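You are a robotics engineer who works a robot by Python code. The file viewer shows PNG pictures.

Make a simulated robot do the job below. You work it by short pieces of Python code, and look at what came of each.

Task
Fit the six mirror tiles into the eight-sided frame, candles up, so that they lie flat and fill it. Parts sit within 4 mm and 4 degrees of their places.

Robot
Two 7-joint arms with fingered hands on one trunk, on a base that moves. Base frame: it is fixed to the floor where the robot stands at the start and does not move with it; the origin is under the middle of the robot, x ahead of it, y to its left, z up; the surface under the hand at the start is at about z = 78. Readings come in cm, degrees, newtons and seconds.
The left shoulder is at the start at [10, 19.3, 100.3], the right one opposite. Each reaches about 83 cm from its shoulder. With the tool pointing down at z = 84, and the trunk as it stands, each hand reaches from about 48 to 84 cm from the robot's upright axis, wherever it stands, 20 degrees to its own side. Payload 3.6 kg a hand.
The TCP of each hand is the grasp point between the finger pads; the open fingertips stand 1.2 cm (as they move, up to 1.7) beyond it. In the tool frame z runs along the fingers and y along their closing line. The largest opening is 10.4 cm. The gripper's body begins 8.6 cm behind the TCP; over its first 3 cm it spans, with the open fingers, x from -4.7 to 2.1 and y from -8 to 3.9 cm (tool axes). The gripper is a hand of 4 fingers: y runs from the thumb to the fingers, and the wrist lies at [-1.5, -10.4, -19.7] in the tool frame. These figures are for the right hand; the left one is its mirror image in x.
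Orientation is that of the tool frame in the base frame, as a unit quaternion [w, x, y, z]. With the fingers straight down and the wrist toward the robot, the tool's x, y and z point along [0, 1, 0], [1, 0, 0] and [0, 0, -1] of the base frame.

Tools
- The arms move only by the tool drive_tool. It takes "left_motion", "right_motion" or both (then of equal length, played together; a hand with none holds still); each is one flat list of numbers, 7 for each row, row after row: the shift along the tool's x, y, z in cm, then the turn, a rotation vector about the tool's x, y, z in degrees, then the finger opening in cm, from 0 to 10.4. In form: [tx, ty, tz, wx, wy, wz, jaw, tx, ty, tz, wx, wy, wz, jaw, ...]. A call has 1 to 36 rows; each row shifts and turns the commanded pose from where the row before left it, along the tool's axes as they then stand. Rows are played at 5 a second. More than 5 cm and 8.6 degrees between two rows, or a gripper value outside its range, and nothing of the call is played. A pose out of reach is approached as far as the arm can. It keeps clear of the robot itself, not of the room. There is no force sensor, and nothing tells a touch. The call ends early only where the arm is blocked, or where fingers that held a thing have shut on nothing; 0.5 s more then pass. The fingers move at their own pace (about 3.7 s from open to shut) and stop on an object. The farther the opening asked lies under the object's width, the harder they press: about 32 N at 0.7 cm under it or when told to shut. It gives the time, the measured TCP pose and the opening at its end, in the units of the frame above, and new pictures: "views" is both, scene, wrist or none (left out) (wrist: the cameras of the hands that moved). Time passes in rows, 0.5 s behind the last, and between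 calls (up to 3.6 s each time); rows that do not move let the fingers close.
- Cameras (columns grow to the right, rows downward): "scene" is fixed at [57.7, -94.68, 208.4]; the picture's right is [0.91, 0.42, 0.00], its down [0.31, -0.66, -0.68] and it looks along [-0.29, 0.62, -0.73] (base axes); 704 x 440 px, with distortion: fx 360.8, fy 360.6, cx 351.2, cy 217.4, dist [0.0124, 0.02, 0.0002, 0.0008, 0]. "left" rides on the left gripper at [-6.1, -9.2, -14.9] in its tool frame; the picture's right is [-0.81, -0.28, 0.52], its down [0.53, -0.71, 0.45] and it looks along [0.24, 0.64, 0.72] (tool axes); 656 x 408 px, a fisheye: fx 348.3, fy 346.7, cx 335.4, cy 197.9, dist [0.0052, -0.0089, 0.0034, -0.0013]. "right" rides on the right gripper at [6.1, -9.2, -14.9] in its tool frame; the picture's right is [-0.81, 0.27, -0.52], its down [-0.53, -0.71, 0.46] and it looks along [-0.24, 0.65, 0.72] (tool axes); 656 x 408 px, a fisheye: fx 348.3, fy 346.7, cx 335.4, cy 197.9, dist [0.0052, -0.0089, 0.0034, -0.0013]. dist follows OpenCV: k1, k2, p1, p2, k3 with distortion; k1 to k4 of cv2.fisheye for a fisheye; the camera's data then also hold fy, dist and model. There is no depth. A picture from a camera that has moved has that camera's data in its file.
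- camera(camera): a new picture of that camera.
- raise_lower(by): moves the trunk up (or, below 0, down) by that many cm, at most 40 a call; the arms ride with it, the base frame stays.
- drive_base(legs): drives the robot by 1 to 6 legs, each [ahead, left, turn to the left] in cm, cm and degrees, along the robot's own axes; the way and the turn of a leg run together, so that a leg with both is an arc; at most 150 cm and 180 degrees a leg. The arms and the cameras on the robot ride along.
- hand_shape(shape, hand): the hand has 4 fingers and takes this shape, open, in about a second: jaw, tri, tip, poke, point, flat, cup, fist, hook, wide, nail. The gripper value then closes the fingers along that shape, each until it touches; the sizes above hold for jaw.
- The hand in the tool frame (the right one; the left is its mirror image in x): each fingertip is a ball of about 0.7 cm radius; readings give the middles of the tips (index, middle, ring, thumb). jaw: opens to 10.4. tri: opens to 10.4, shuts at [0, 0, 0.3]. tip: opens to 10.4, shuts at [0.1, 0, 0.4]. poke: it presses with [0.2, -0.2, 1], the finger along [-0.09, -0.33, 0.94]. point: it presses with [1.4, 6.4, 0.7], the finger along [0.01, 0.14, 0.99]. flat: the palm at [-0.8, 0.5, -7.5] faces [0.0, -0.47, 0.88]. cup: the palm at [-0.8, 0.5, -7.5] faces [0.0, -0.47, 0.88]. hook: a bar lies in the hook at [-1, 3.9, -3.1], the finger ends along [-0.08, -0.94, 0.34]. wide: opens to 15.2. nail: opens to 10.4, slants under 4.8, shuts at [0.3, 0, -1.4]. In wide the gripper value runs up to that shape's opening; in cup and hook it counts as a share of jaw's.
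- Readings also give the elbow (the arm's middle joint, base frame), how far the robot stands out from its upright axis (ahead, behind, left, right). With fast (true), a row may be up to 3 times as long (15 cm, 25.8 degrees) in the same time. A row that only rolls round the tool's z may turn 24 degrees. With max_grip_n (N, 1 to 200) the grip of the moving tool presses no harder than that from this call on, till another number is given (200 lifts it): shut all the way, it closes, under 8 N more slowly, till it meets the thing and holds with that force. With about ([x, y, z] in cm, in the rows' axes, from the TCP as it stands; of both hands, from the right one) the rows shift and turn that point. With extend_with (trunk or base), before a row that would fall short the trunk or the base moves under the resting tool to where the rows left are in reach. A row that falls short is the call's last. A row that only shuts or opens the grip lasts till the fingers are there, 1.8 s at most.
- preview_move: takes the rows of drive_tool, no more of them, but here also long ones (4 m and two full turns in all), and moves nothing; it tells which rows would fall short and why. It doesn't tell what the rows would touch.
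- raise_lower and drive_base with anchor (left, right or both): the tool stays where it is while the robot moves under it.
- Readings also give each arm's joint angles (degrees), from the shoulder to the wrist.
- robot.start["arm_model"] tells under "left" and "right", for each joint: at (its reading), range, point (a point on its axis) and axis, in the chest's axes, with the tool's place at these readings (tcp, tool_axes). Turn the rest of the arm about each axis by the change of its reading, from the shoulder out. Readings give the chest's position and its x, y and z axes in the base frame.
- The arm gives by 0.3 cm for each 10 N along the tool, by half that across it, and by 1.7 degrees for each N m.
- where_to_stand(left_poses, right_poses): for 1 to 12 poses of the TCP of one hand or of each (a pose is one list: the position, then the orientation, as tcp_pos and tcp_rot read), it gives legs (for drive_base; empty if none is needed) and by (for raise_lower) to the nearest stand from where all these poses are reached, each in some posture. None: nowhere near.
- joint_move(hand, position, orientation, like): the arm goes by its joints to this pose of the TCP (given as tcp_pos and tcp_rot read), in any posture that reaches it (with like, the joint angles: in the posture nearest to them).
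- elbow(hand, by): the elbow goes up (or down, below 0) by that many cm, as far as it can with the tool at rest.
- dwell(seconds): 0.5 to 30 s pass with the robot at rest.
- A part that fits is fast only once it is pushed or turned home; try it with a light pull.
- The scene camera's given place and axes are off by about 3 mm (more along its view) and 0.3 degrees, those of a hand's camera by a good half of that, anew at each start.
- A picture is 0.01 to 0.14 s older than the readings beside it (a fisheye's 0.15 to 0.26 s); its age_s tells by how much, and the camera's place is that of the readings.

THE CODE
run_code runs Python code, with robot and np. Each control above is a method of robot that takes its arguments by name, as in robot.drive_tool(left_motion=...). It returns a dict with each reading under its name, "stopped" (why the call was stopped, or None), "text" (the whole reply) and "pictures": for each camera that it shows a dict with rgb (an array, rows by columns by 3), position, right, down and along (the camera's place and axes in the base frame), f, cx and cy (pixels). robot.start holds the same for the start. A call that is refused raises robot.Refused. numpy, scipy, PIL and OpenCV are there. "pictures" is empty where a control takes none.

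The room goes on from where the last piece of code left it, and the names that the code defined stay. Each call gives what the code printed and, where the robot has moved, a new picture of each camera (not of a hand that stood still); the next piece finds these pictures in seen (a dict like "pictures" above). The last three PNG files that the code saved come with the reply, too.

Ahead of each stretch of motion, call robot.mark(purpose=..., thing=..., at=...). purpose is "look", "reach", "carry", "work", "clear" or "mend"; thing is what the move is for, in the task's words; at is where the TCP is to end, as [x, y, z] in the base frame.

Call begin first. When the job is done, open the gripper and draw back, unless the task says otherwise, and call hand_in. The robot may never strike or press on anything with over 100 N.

Request:
begin()

```text
The code runs in /workdir/runs/start0.
clock: 0.0
left_tcp_pos: [48.51, 21.5, 108.53]
left_tcp_rot: [0.0, 0.706, 0.708, -0.001]
left_width: 10.38
left_shape: jaw
left_fingertips: [[-0.63, 5.76, 0.29], [1.11, 5.88, 0.44], [2.81, 6.09, -0.07], [0.02, -5.94, 0.19]]
left_joint angles: [142.3, 50.5, -50.1, 108.8, 83.0, -115.2, 51.8]
left_elbow: [30.49, 42.0, 107.78]
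right_tcp_pos: [52.36, -21.22, 106.48]
right_tcp_rot: [0.0, 0.707, 0.707, 0.0]
right_width: 10.36
right_shape: jaw
right_fingertips: [[0.65, 5.8, 0.32], [-1.07, 5.89, 0.4], [-2.77, 5.85, 0.05], [-0.04, -5.91, 0.23]]
right_joint angles: [134.1, 46.0, -45.4, 104.9, -106.3, 115.0, -132.9]
right_elbow: [32.66, -40.39, 104.93]
trunk travel left (down, up): [-23.1, 30.5]
robot x, y, heading: [-0.3, 0.09, 0.1]
stands out: [60.0, 29.4, 49.7, 48.1]
chest position: [8.48, -0.05, 101.56]
chest axes: [[0.7907, 0.0, -0.6123], [0.0, 1.0, 0.0], [0.6123, 0.0, 0.7907]]
at 0 s; pictures: scene, right, left
```

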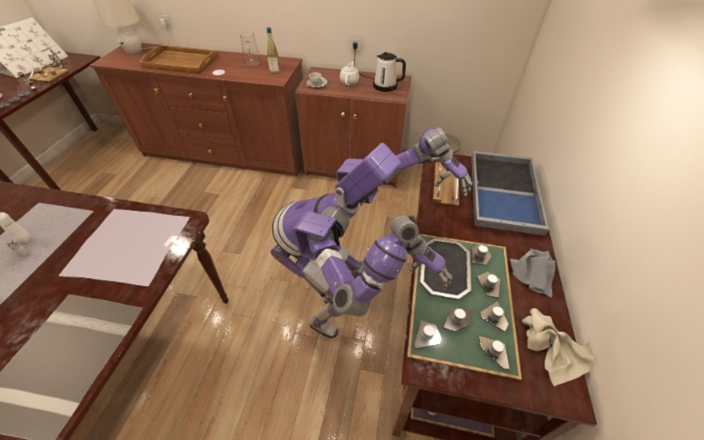

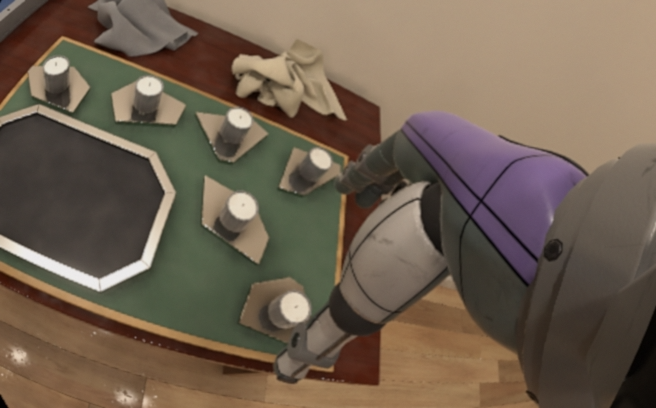

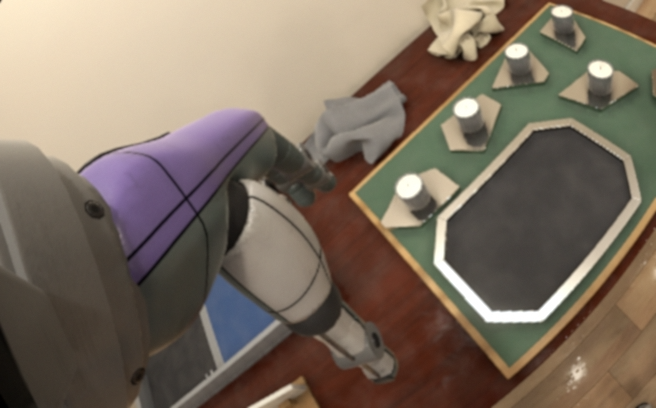

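```python
import cv2, pickle
from PIL import Image
st=robot.start
print(st.keys())
for k,v in st['pictures'].items():
    print(k,{a:(b if a!='rgb' else b.shape) for a,b in v.items()})
print(st['arm_model'])
P0=st['pictures']
def save(name,img,box=None,s=1):
    if box: img=img[box[1]:box[3],box[0]:box[2]]
    img=cv2.resize(np.ascontiguousarray(img),None,fx=s,fy=s,interpolation=cv2.INTER_CUBIC)
    Image.fromarray(np.clip(img,0,255).astype(np.uint8)).save(name)
save('a.png',P0['scene']['rgb'],(390,215,550,395),6)
save('b.png',P0['right']['rgb'],(0,20,400,400),3)
save('c.png',P0['left']['rgb'],(330,0,656,390),3)
```

```text
dict_keys(['stopped', 'text', 'clock', 'left_tcp_pos', 'left_tcp_rot', 'left_width', 'left_shape', 'left_fingertips', 'left_joint angles', 'left_elbow', 'right_tcp_pos', 'right_tcp_rot', 'right_width', 'right_shape', 'right_fingertips', 'right_joint angles', 'right_elbow', 'trunk travel left (down, up)', 'robot x, y, heading', 'stands out', 'chest position', 'chest axes', 'pictures', 'arm_model'])
scene {'position': array([ 57.7 , -94.68, 208.4 ]), 'right': array([0.9064, 0.4224, 0.    ]), 'down': array([ 0.3087, -0.6624, -0.6826]), 'along': array([-0.2884,  0.6187, -0.7308]), 'f': 360.8, 'cx': 351.2, 'cy': 217.4, 'fy': 360.6, 'dist': array([0.0124, 0.02  , 0.0002, 0.0008, 0.    ]), 'model': 'radial', 'age_s': 0.1, 'rgb': (440, 704, 3)}
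right {'position': array([ 43.32, -15.12, 121.46]), 'right': array([ 0.2746, -0.8104,  0.5176]), 'down': array([-0.7133, -0.5326, -0.4555]), 'along': array([ 0.6449, -0.2442, -0.7243]), 'f': 348.3, 'cx': 335.4, 'cy': 197.9, 'fy': 346.7, 'dist': array([ 0.0052, -0.0089,  0.0034, -0.0013]), 'model': 'fisheye', 'age_s': 0.245, 'rgb': (408, 656, 3)}
left {'position': array([ 39.23,  15.45, 123.44]), 'right': array([-0.274 , -0.8119, -0.5155]), 'down': array([-0.7147,  0.5306, -0.4557]), 'along': array([ 0.6435,  0.2435, -0.7256]), 'f': 348.3, 'cx': 335.4, 'cy': 197.9, 'fy': 346.7, 'dist': array([ 0.0052, -0.0089,  0.0034, -0.0013]), 'model': 'fisheye', 'age_s': 0.18, 'rgb': (408, 656, 3)}
{'left': {'at': [142.33, 50.53, -50.14, 108.8, 82.96, -115.17, 51.83], 'range': [[-66.0, 170.0], [-23.0, 147.0], [-147.0, 147.0], [2.0, 144.0], [-164.0, 164.0], [-115.0, 115.0], [-172.0, 172.0]], 'point': [[2.0, 12.46, 0.0], [2.0, 19.26, 0.0], [5.64, 26.49, 4.71], [13.7, 41.92, 18.21], [12.22, 37.04, 26.42], [7.07, 23.13, 39.2], [12.38, 23.12, 37.75]], 'axis': [[0.0, -1.0, 0.0], [-0.7915, 0.0, 0.6112], [-0.3885, -0.7719, -0.5032], [0.9099, -0.4074, -0.0776], [0.2625, 0.7107, -0.6527], [-0.2072, -0.6191, -0.7575], [-0.9646, 0.0001, 0.2637]], 'slides': [False, False, False, False, False, False, False], 'tcp': [27.4, 21.62, 29.99], 'tool_axes': [[-0.0002, 1.0, -0.0014], [0.7911, 0.001, 0.6116], [0.6116, -0.001, -0.7911]]}, 'right': {'at': [134.13, 45.98, -45.41, 104.95, -106.27, 115.0, -132.93], 'range': [[-66.0, 170.0], [-23.0, 147.0], [-147.0, 147.0], [2.0, 144.0], [-164.0, 164.0], [-115.0, 115.0], [-172.0, 172.0]], 'point': [[2.0, -12.46, 0.0], [2.0, -19.26, 0.0], [6.67, -25.99, 4.53], [17.21, -40.25, 17.6], [16.26, -35.79, 26.13], [11.44, -22.8, 39.96], [16.75, -22.8, 38.52]], 'axis': [[0.0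, -1.0, 0.0], [0.6962, 0.0, -0.7178], [0.4988, -0.7191, 0.4838], [-0.8582, -0.4879, 0.1597], [-0.2458, 0.6636, 0.7066], [-0.1921, 0.6811, -0.7065], [0.9649, 0.0, -0.2624]], 'slides': [False, False, False, False, False, False, False], 'tcp': [31.78, -21.3, 30.77], 'tool_axes': [[0.0, 1.0, -0.0001], [0.7903, 0.0, 0.6127], [0.6127, 0.0, -0.7903]]}}
at 0 s; pictures: a.png, b.png, c.png
```

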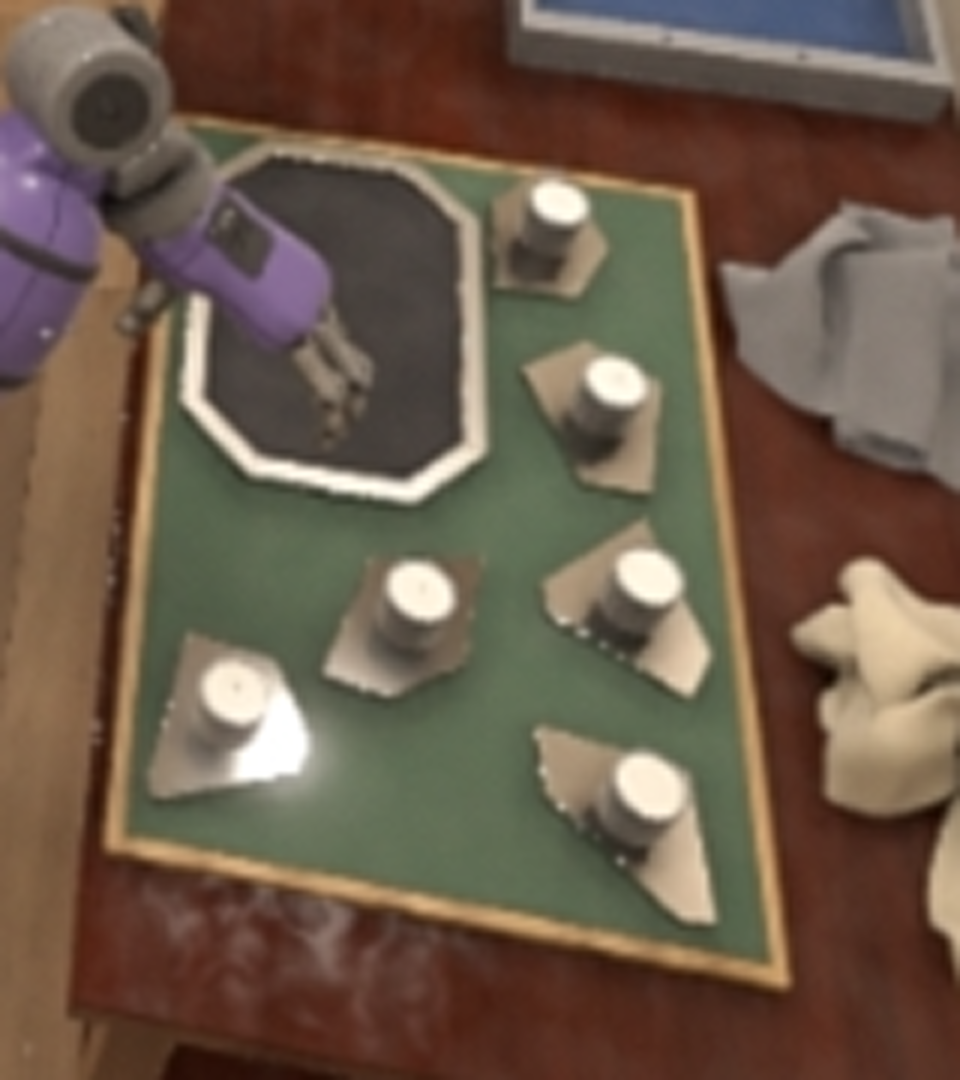

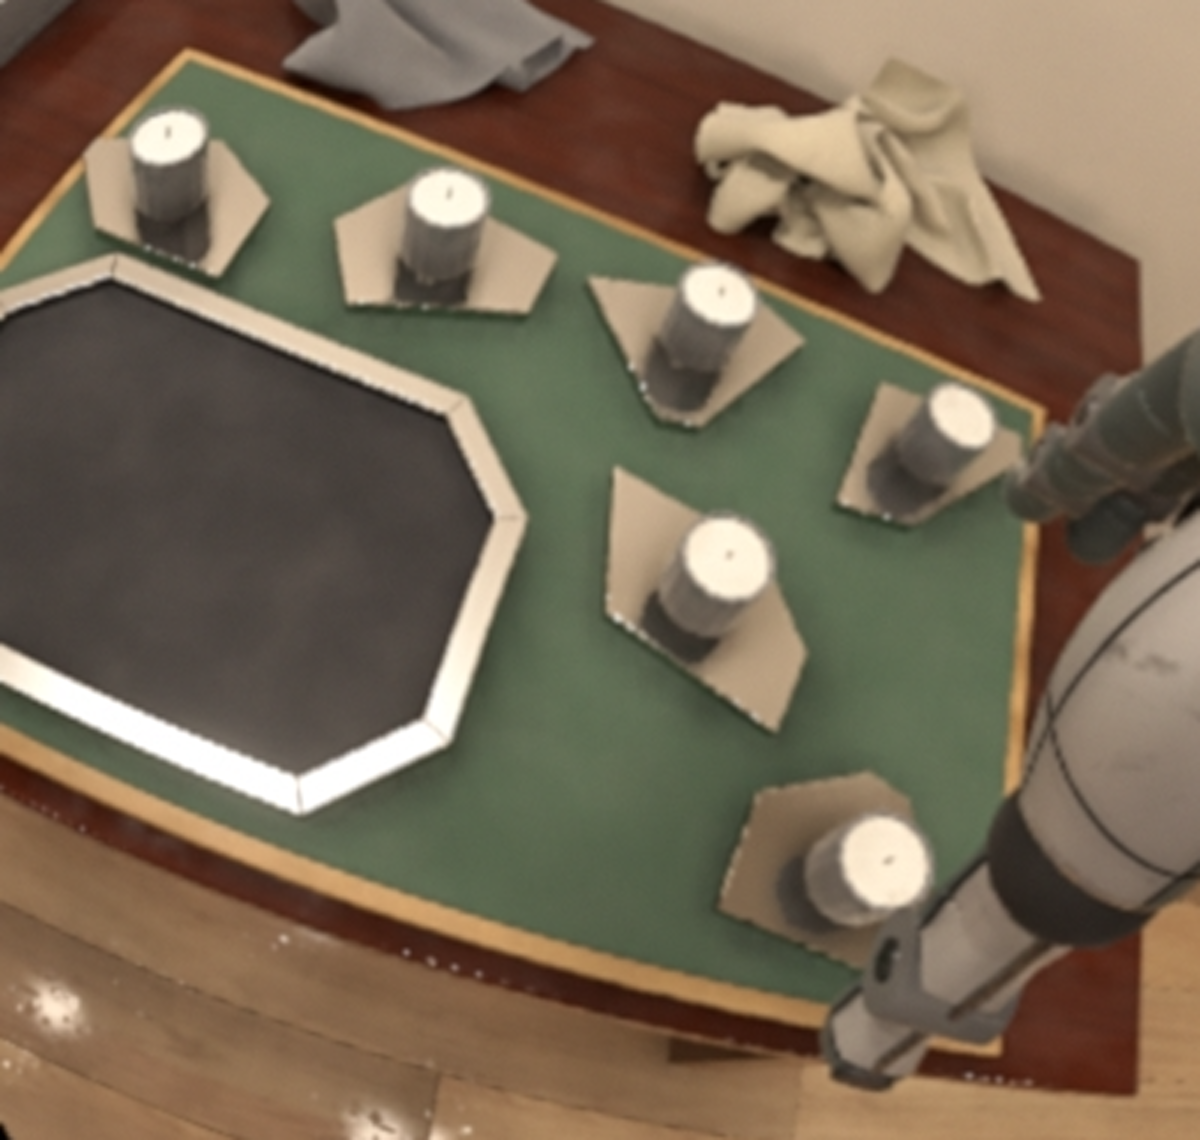

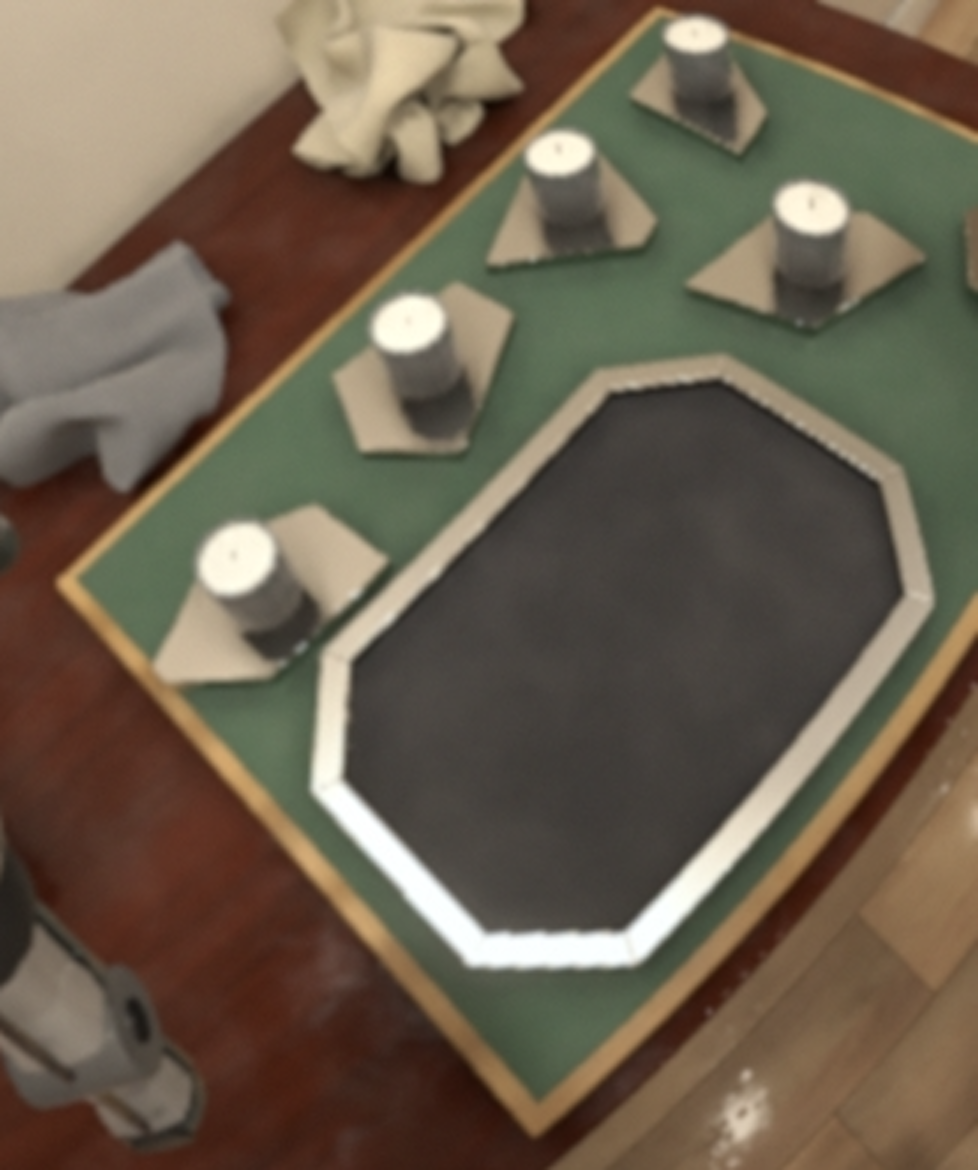

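```python
from scipy.spatial.transform import Rotation as Rot
from scipy.optimize import least_squares
def camR(c):
    R=np.array([c['right'],c['down'],c['along']],float)
    u,s,vt=np.linalg.svd(R); return u@vt
def proj(c,P):
    P=np.asarray(P,float); sh=P.shape[:-1]
    q=(P.reshape(-1,3)-c['position'])@camR(c).T
    d=c['dist']
    if c['model']=='fisheye':
        r=np.hypot(q[:,0],q[:,1]); th=np.arctan2(r,q[:,2])
        td=th*(1+d[0]*th**2+d[1]*th**4+d[2]*th**6+d[3]*th**8)
        x=q[:,0]/np.maximum(r,1e-9)*td; y=q[:,1]/np.maximum(r,1e-9)*td
    else:
        a=q[:,0]/q[:,2]; b=q[:,1]/q[:,2]; r2=a*a+b*b
        k=1+d[0]*r2+d[1]*r2**2+d[4]*r2**3
        x=a*k+2*d[2]*a*b+d[3]*(r2+2*a*a); y=b*k+d[2]*(r2+2*b*b)+2*d[3]*a*b
    return np.stack([c['f']*x+c['cx'],c['fy']*y+c['cy']],-1).reshape(sh+(2,))
def ray(c,uv):
    uv=np.asarray(uv,float).reshape(-1,1,2)
    K=np.array([[c['f'],0,c['cx']],[0,c['fy'],c['cy']],[0,0,1]])
    if c['model']=='fisheye': n=cv2.fisheye.undistortPoints(uv,K,np.array(c['dist'],float))
    else: n=cv2.undistortPoints(uv,K,np.array(c['dist'],float))
    n=n.reshape(-1,2); d=np.c_[n,np.ones(len(n))]@camR(c)
    return d/np.linalg.norm(d,axis=1,keepdims=True)
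def onz(c,uv,z):
    d=ray(c,uv); t=(z-c['position'][2])/d[:,2]
    return c['position']+d*t[:,None]
def tri(obs):
    A=np.zeros((3,3));b=np.zeros(3)
    for c,uv in obs:
        d=ray(c,uv)[0];M=np.eye(3)-np.outer(d,d);A+=M;b+=M@c['position']
    p=np.linalg.solve(A,b)
    return p,[np.round(proj(c,p)-uv,1) for c,uv in obs]
def top(c,z,x0,x1,y0,y1,s):
    # picture: up = +x, left = +y
    xs=x1-(np.arange(int((x1-x0)*s)))/s; ys=y1-(np.arange(int((y1-y0)*s)))/s
    X,Y=np.meshgrid(xs,ys,indexing='ij')
    uv=proj(c,np.stack([X,Y,np.full_like(X,z)],-1)).astype(np.float32)
    return cv2.remap(np.ascontiguousarray(c['rgb']),uv[...,0],uv[...,1],cv2.INTER_CUBIC)
def avg(name,n=6):
    L=[robot.camera(camera=name)['pictures'][name] for i in range(n)]
    c=dict(L[-1]); c['rgb']=np.mean([l['rgb'].astype(np.float32) for l in L],0)
    return c
A0={k:avg(k) for k in ['scene','right','left']}
for k in A0: print(A0[k]['position'],A0[k]['along'])
S,Rr,Ll=A0['scene'],A0['right'],A0['left']
fs=lambda u,v:np.array([390+(u+.5)/6-.5,215+(v+.5)/6-.5])
fr=lambda u,v:np.array([(u+.5)/3-.5,20+(v+.5)/3-.5])
fl=lambda u,v:np.array([330+(u+.5)/3-.5,(v+.5)/3-.5])
for n,s_,r_,l_ in [('A',(558,203),(168,137),(238,558)),('B',(614,380),(448,198),(409,323)),('C',(648,575),(719,294),(560,153)),('D',(648,787),(961,417),(696,35)),('E',(419,592),(727,558),(811,208)),('matcorner',(693,190),(187,48),(57,581)),('mat2',(790,988),(1047,411),(660,7)),('f1',(485,455),(466,397),(597,371)),('f2',(415,503),(527,517),(727,354)),('f3',(248,477),(451,744),(902,465)),('f4',(180,400),(300,814),(934,603))]:
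    print(n,tri([(S,fs(*s_)),(Rr,fr(*r_)),(Ll,fl(*l_))]), tri([(Rr,fr(*r_)),(Ll,fl(*l_))])[0])
print('F',tri([(S,fs(235,690)),(Rr,fr(884,861))]))
print(robot.camera(camera='scene')['text'])
```

```text
[ 57.7  -94.68 208.4 ] [-0.2884  0.6187 -0.7308]
[ 43.32 -15.12 121.46] [ 0.6449 -0.2442 -0.7243]
[ 39.23  15.45 123.44] [ 0.6435  0.2435 -0.7256]
A (array([68.32781169, 17.80128512, 84.36394417]), [array([ 0.2, -0.1]), array([-0.4,  0.5]), array([ 0.3, -0.2])]) [68.41406396 17.85679699 84.31418107]
B (array([74.73123625,  4.12392167, 84.37552719]), [array([ 0.3, -0.2]), array([0. , 0.5]), array([0.5, 0.2])]) [74.77858699  4.17269513 84.41027375]
C (array([79.27273069, -9.57186795, 84.23770691]), [array([ 0.4, -0.5]), array([1.1, 1. ]), array([0.1, 0.7])]) [78.98627965 -9.41030603 84.62328385]
D (array([ 81.70526324, -23.39036844,  84.05023676]), [array([ 0.7, -0.7]), array([1.7, 1.2]), array([0.3, 1.3])]) [ 81.15939235 -22.92359991  84.73159399]
E (array([ 66.68857192, -16.79157557,  84.20580029]), [array([ 0.8, -0.5]), array([1.2, 1.7]), array([0.5, 1. ])]) [ 66.55817097 -16.5361369   84.6372102 ]
matcorner (array([77.62393052, 27.73495794, 79.31715307]), [array([-0.1,  0.2]), array([-0.3, -0.2]), array([-0.1, -0.2])]) [77.70651101 27.76020447 79.18982973]
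mat2 (array([ 91.77839146, -29.2400238 ,  78.97693662]), [array([ 0.3, -0.5]), array([1.3, 0.7]), array([-0.2,  0.9])]) [ 90.99975207 -28.71844815  79.71500021]
f1 (array([68.48832701, -2.62289835, 80.70674536]), [array([ 0.5, -0.5]), array([0.9, 1.5]), array([0.2, 0.5])]) [68.35191981 -2.50199063 81.08340834]
f2 (array([65.00072467, -8.43221291, 80.84032278]), [array([ 0.3, -0.4]), array([1.1, 1.9]), array([-0.5,  0.2])]) [64.77764422 -8.26591105 81.33584516]
f3 (array([ 54.62529211, -11.0878038 ,  80.73803125]), [array([ 0.9, -0.4]), array([1.3, 2.2]), array([0.5, 1.2])]) [ 54.63803584 -10.87532777  81.20522448]
f4 (array([48.74196442, -7.44194159, 80.9631506 ]), [array([ 1. , -0.1]), array([-0.1,  2.7]), array([0.5, 0.6])]) [48.89942814 -7.33780312 81.13756893]
F (array([ 58.19626207, -27.99564438,  83.92631578]), [array([ 0.9, -0.1]), array([-0.1,  2.6])])
taken
at 0 s; pictures: none, as the robot has not moved
```

```python
for n,c in [('a',S),('b',Rr),('c',Ll)]:
    save(n+'.png',top(c,80,40,94,-38,30,20))
```

```text
at 0 s; pictures: a.png, b.png, c.png
```

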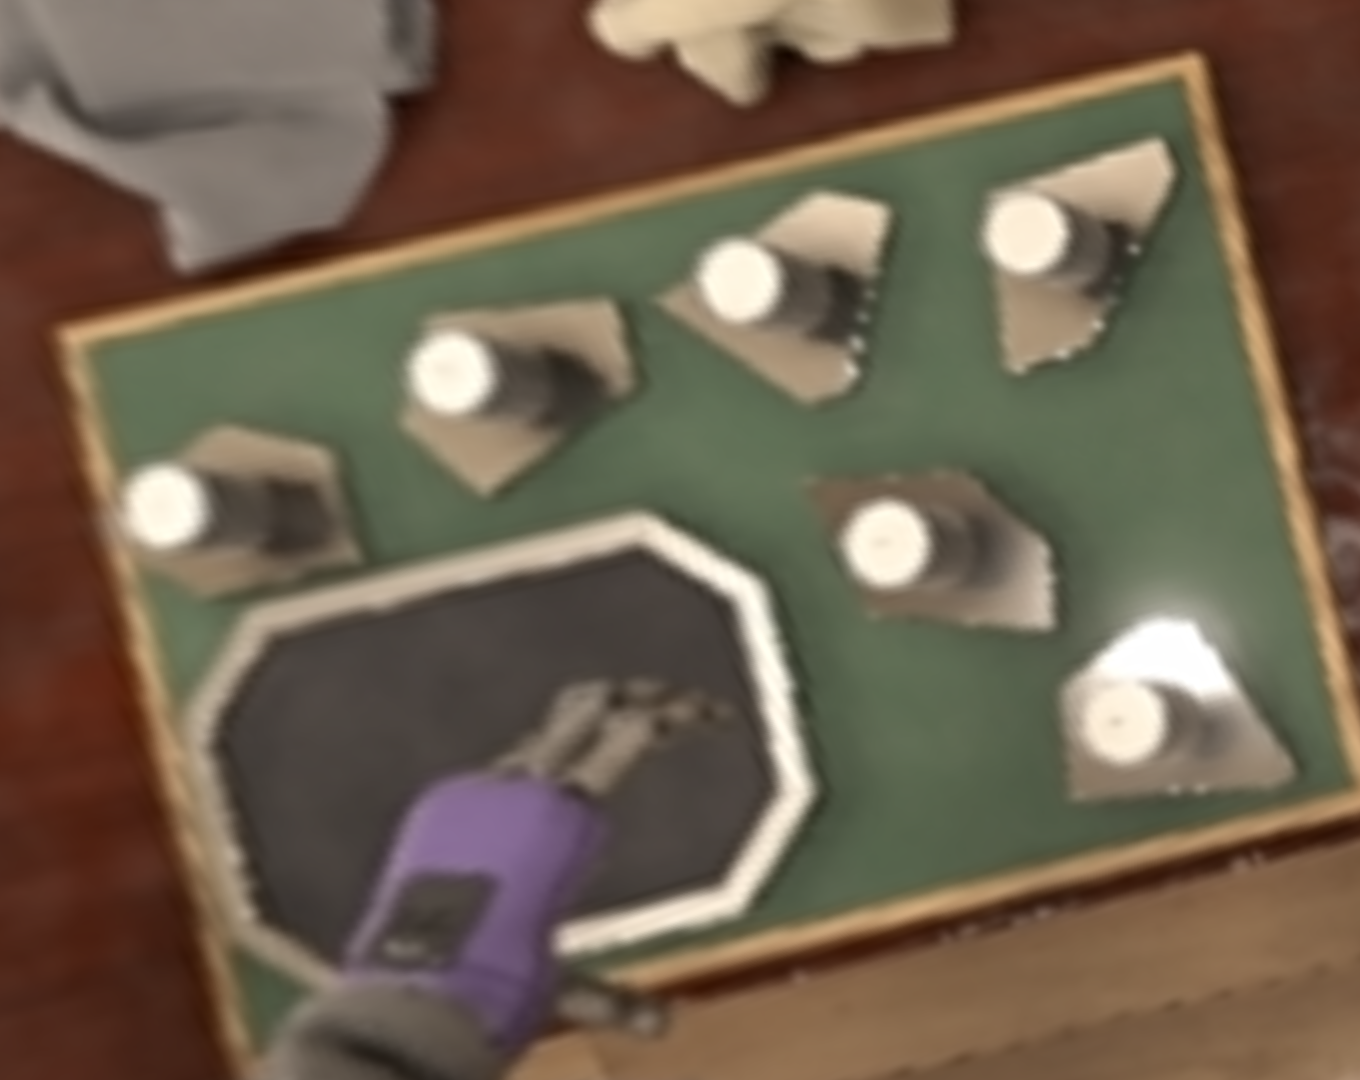

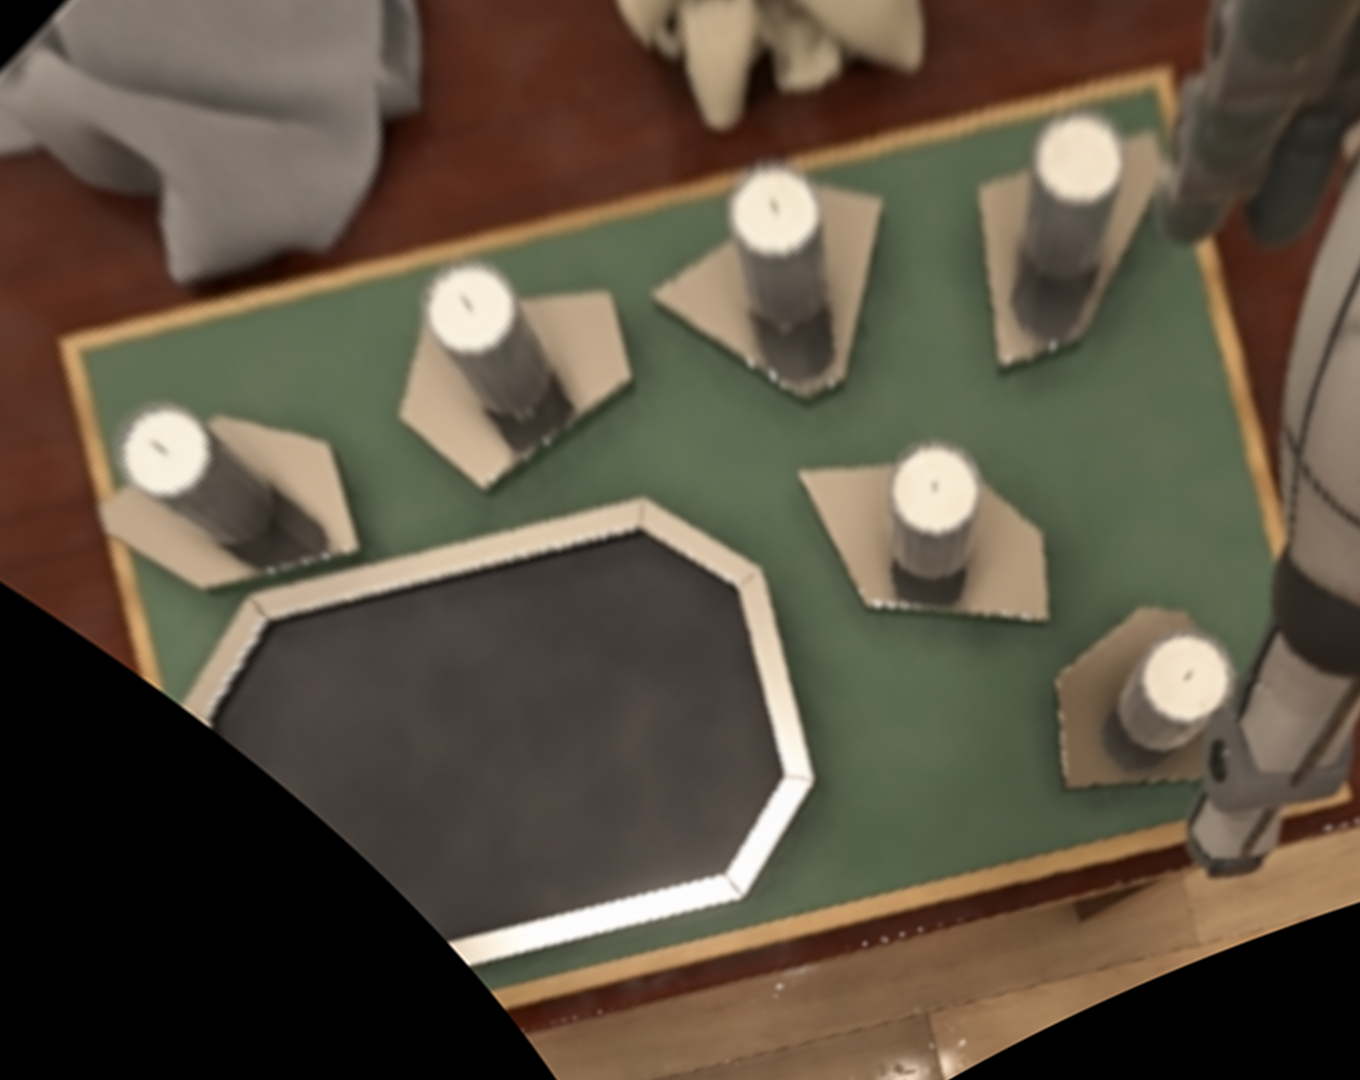

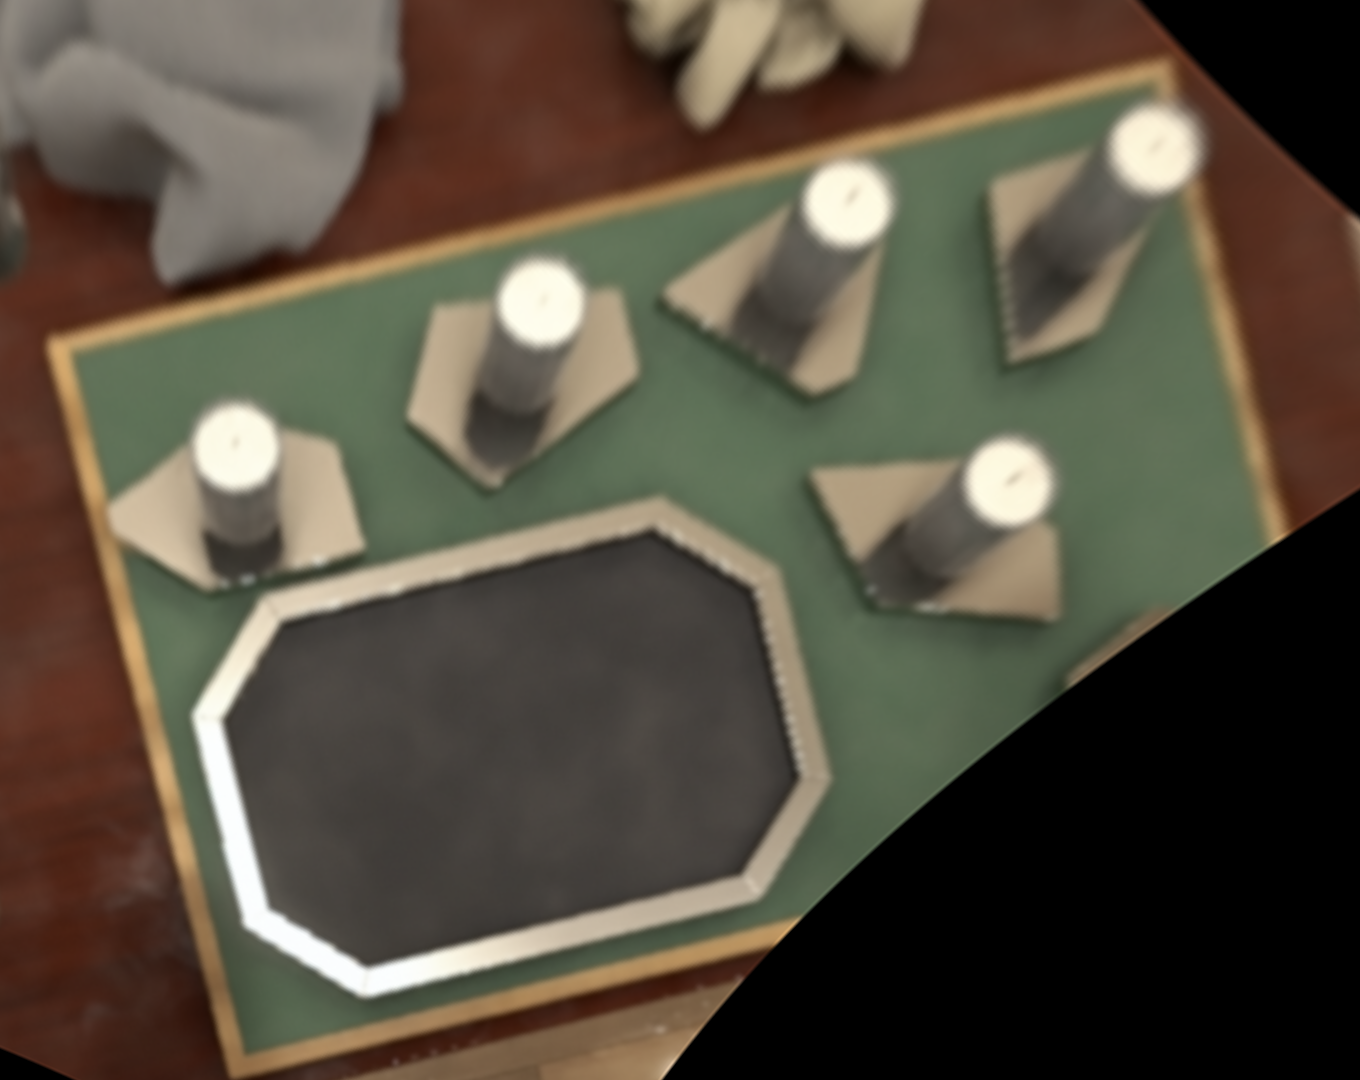

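```python
px={'A':[(105,510),(108,530),(207,589),(360,550),(332,441),(217,416)],
'B':[(432,307),(402,415),(488,490),(635,378),(615,290)],
'C':[(657,297),(808,398),(848,380),(886,200),(815,187)],
'D':[(984,185),(1004,366),(1088,337),(1165,170),(1152,132)],
'E':[(803,469),(870,607),(1052,620),(1048,530),(958,460)],
'F':[(1058,682),(1068,788),(1275,775),(1290,757),(1188,613),(1143,606)],
'fr':[(275,620),(222,718),(268,910),(368,968),(735,874),(792,776),(748,585),(648,525)]}
poly={k:np.array([[94-v/20,30-u/20] for u,v in L]) for k,L in px.items()}
def area(p): return .5*np.sum(p[:,0]*np.roll(p[:,1],-1)-p[:,1]*np.roll(p[:,0],-1))
def desc(p):
    e=np.roll(p,-1,0)-p; a=np.degrees(np.arctan2(e[:,1],e[:,0]))
    return 'area %.1f len %s ang %s dir %s'%(area(p),np.round(np.linalg.norm(e,axis=1),2),np.round(180-(a-np.roll(a,1))%360,1),np.round(a,1))
for k in poly: print(k,desc(poly[k]))
print(sum(area(poly[k]) for k in 'ABCDEF'))
def panel(keys,cams,z=80.3,h=8,s=28):
    rows=[]
    for k in keys:
        m=poly[k].mean(0)
        rows.append(np.hstack([top(c,z,m[0]-h,m[0]+h+1e-6,m[1]-h,m[1]+h+1e-6,s) for c in cams]))
    return np.vstack(rows)
save('a.png',panel('ABC',[S,Rr,Ll]));save('b.png',panel('DEF',[S,Rr,Ll]))
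```

```text
A area 72.7 len [1.01 5.76 7.89 5.63 5.88 7.31] ang [121.5 129.3 134.9  89.9 116.7 127.7] dir [-171.5 -120.8  -75.7   14.4   77.7  130. ]
B area 76.4 len [5.6  5.71 9.24 4.51 9.19] ang [110.8 115.6 101.6 114.5  97.5] dir [ 164.5 -131.1  -52.7   12.8   95.3]
C area 67.7 len [9.08 2.19 9.2  3.61 9.63] ang [ 68.6 122.  126.1  88.5 134.8] dir [-123.8  -65.8  -11.9   79.6  124.8]
D area 64.9 len [9.11 4.44 9.19 2.01 8.81] ang [101.2  77.3 133.8 136.4  91.4] dir [-173.7  -71.   -24.8   18.9  107.5]
E area 72.1 len [7.67 9.12 4.5  5.7  7.76] ang [ 67.4 120.   83.4 130.4 138.8] dir [-154.1  -94.1    2.5   52.1   93.3]
F area 71.4 len [ 5.32 10.37  1.17  8.82  2.28  5.7 ] ang [126.4  91.8 133.4 104.9 134.2 129.4] dir [-174.6  -86.4  -39.8   35.3   81.2  131.8]
fr area 454.8 len [ 5.57  9.87  5.78 18.94  5.67  9.8   5.83 19.25] ang [132.7 138.1 133.6 135.5 134.6 136.8 133.9 134.7] dir [ 151.6 -166.5 -120.1  -75.6  -30.2   13.    59.   104.3]
425.31249999999994
at 0 s; pictures: a.png, b.png
```

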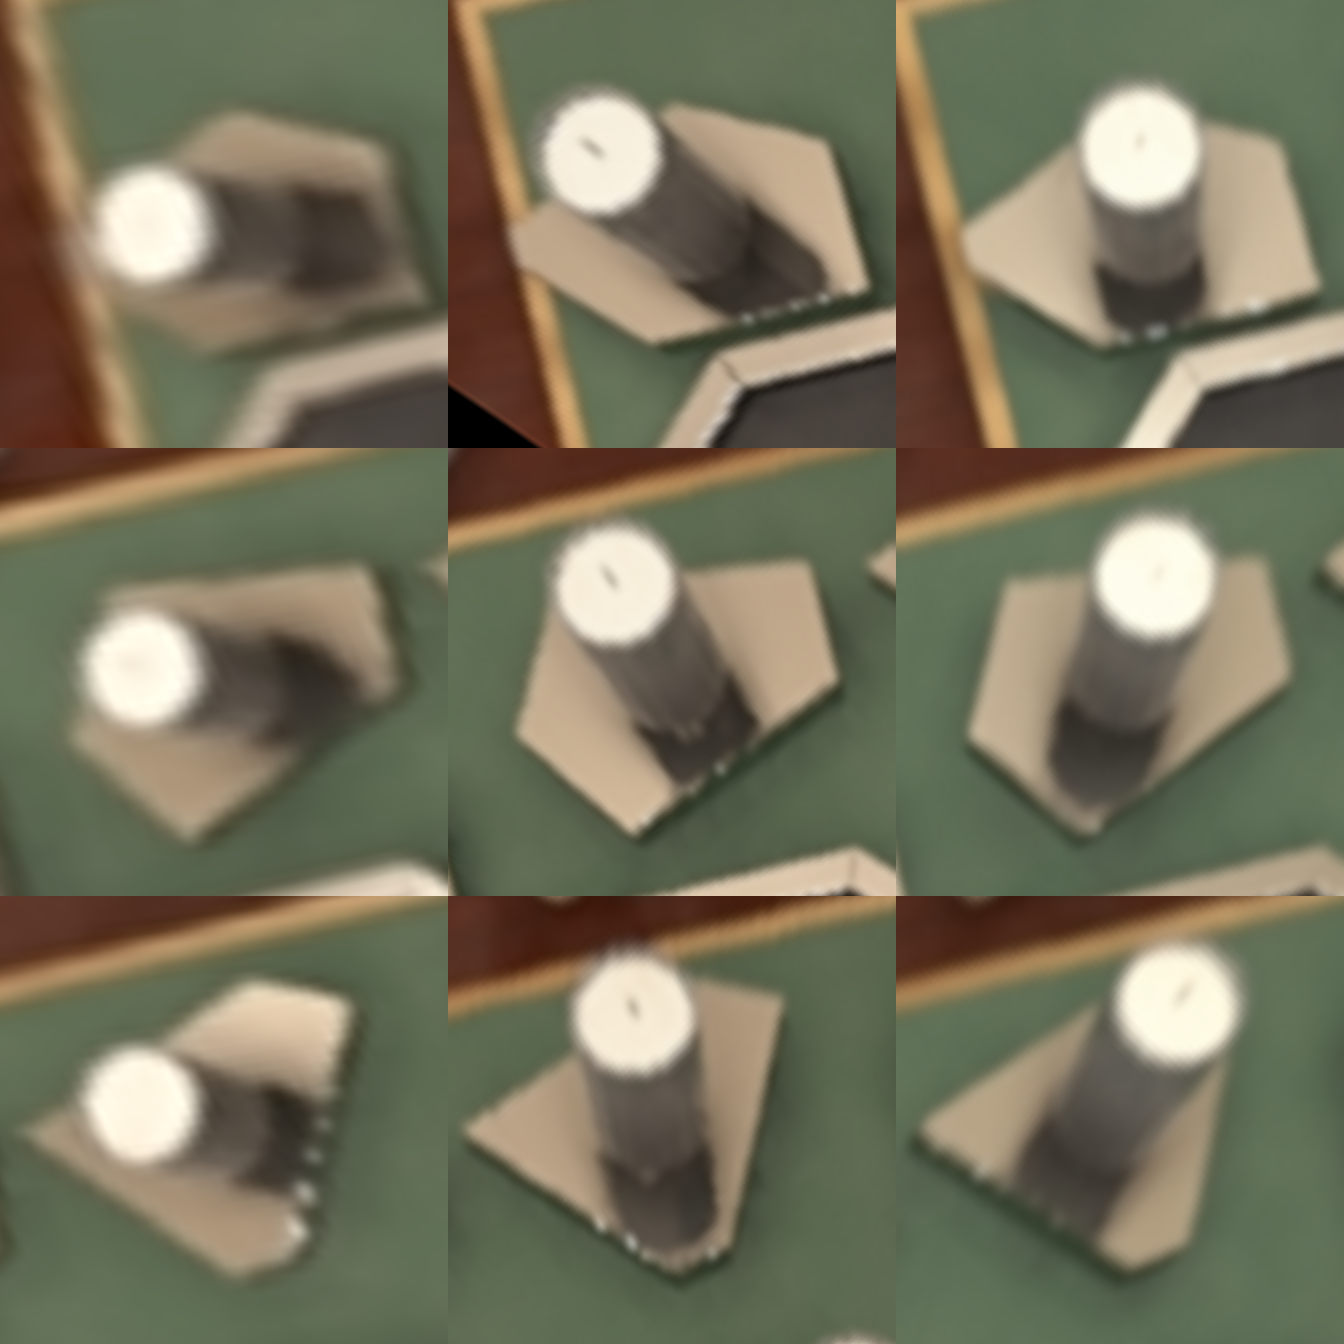

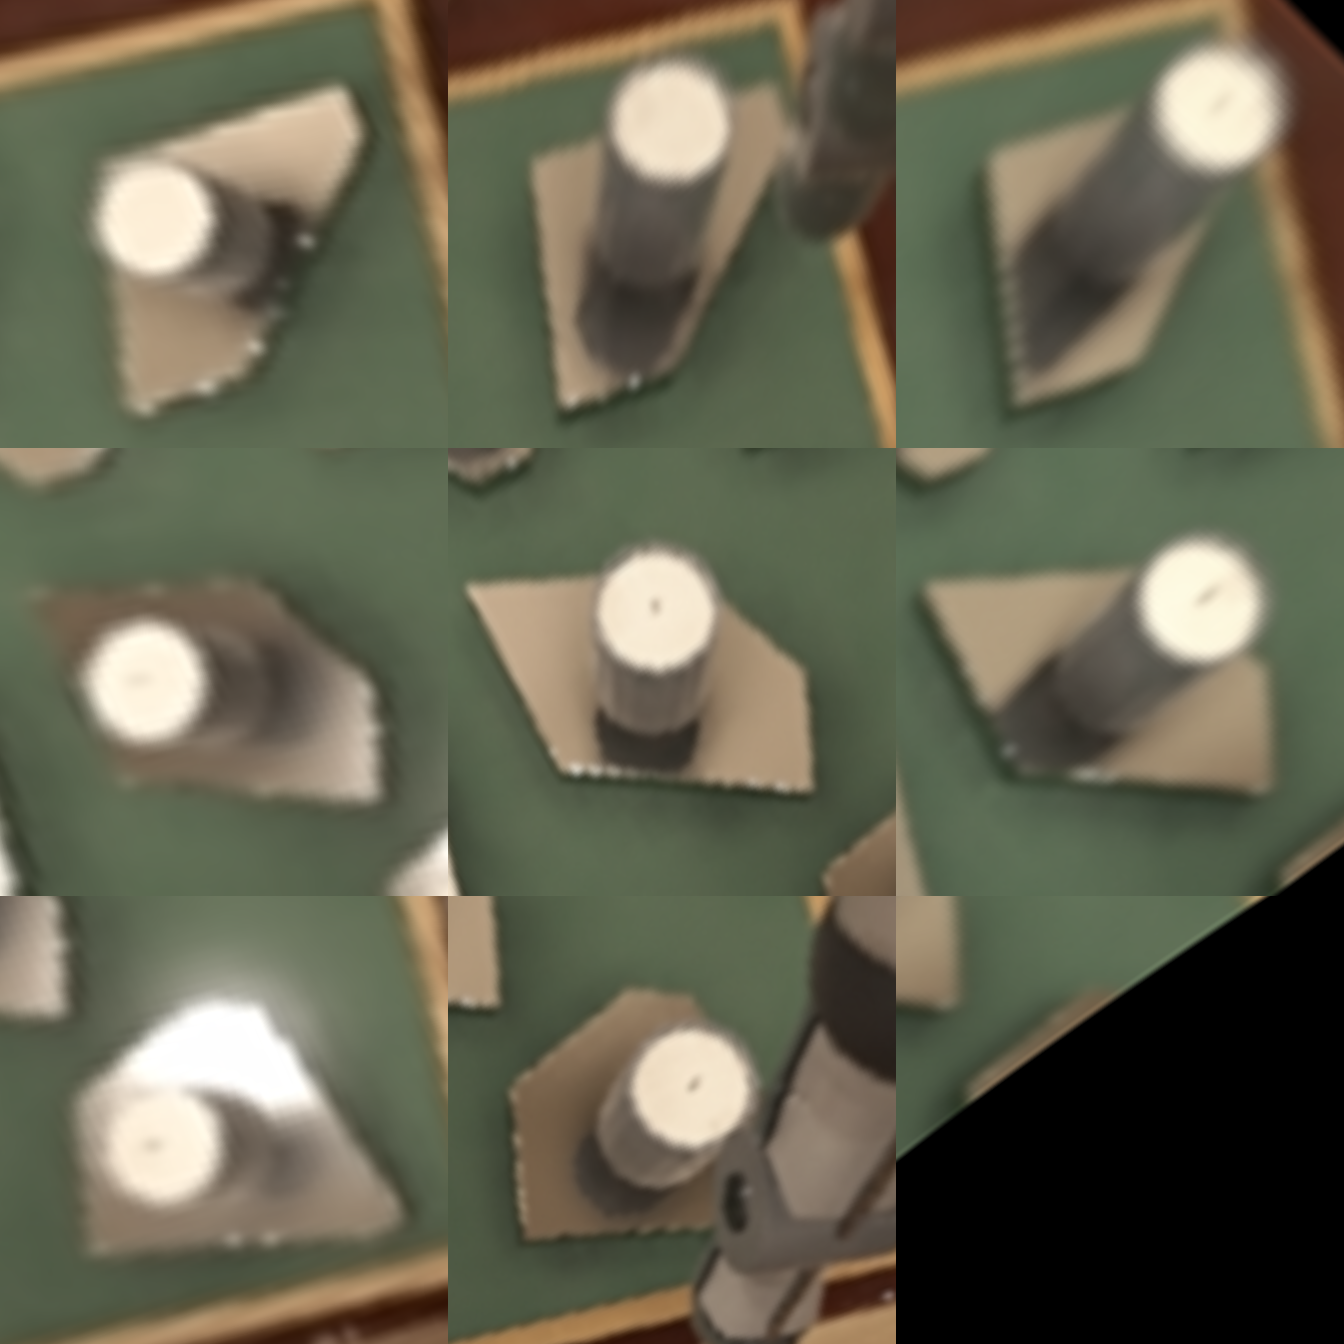

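```python
save('a.png',Rr['rgb'],(130,135,290,275),8)
save('b.png',Rr['rgb'],(15,45,195,150),8)
save('c.png',Ll['rgb'],(370,160,560,335),7)
```

```text
at 0 s; pictures: a.png, b.png, c.png
```

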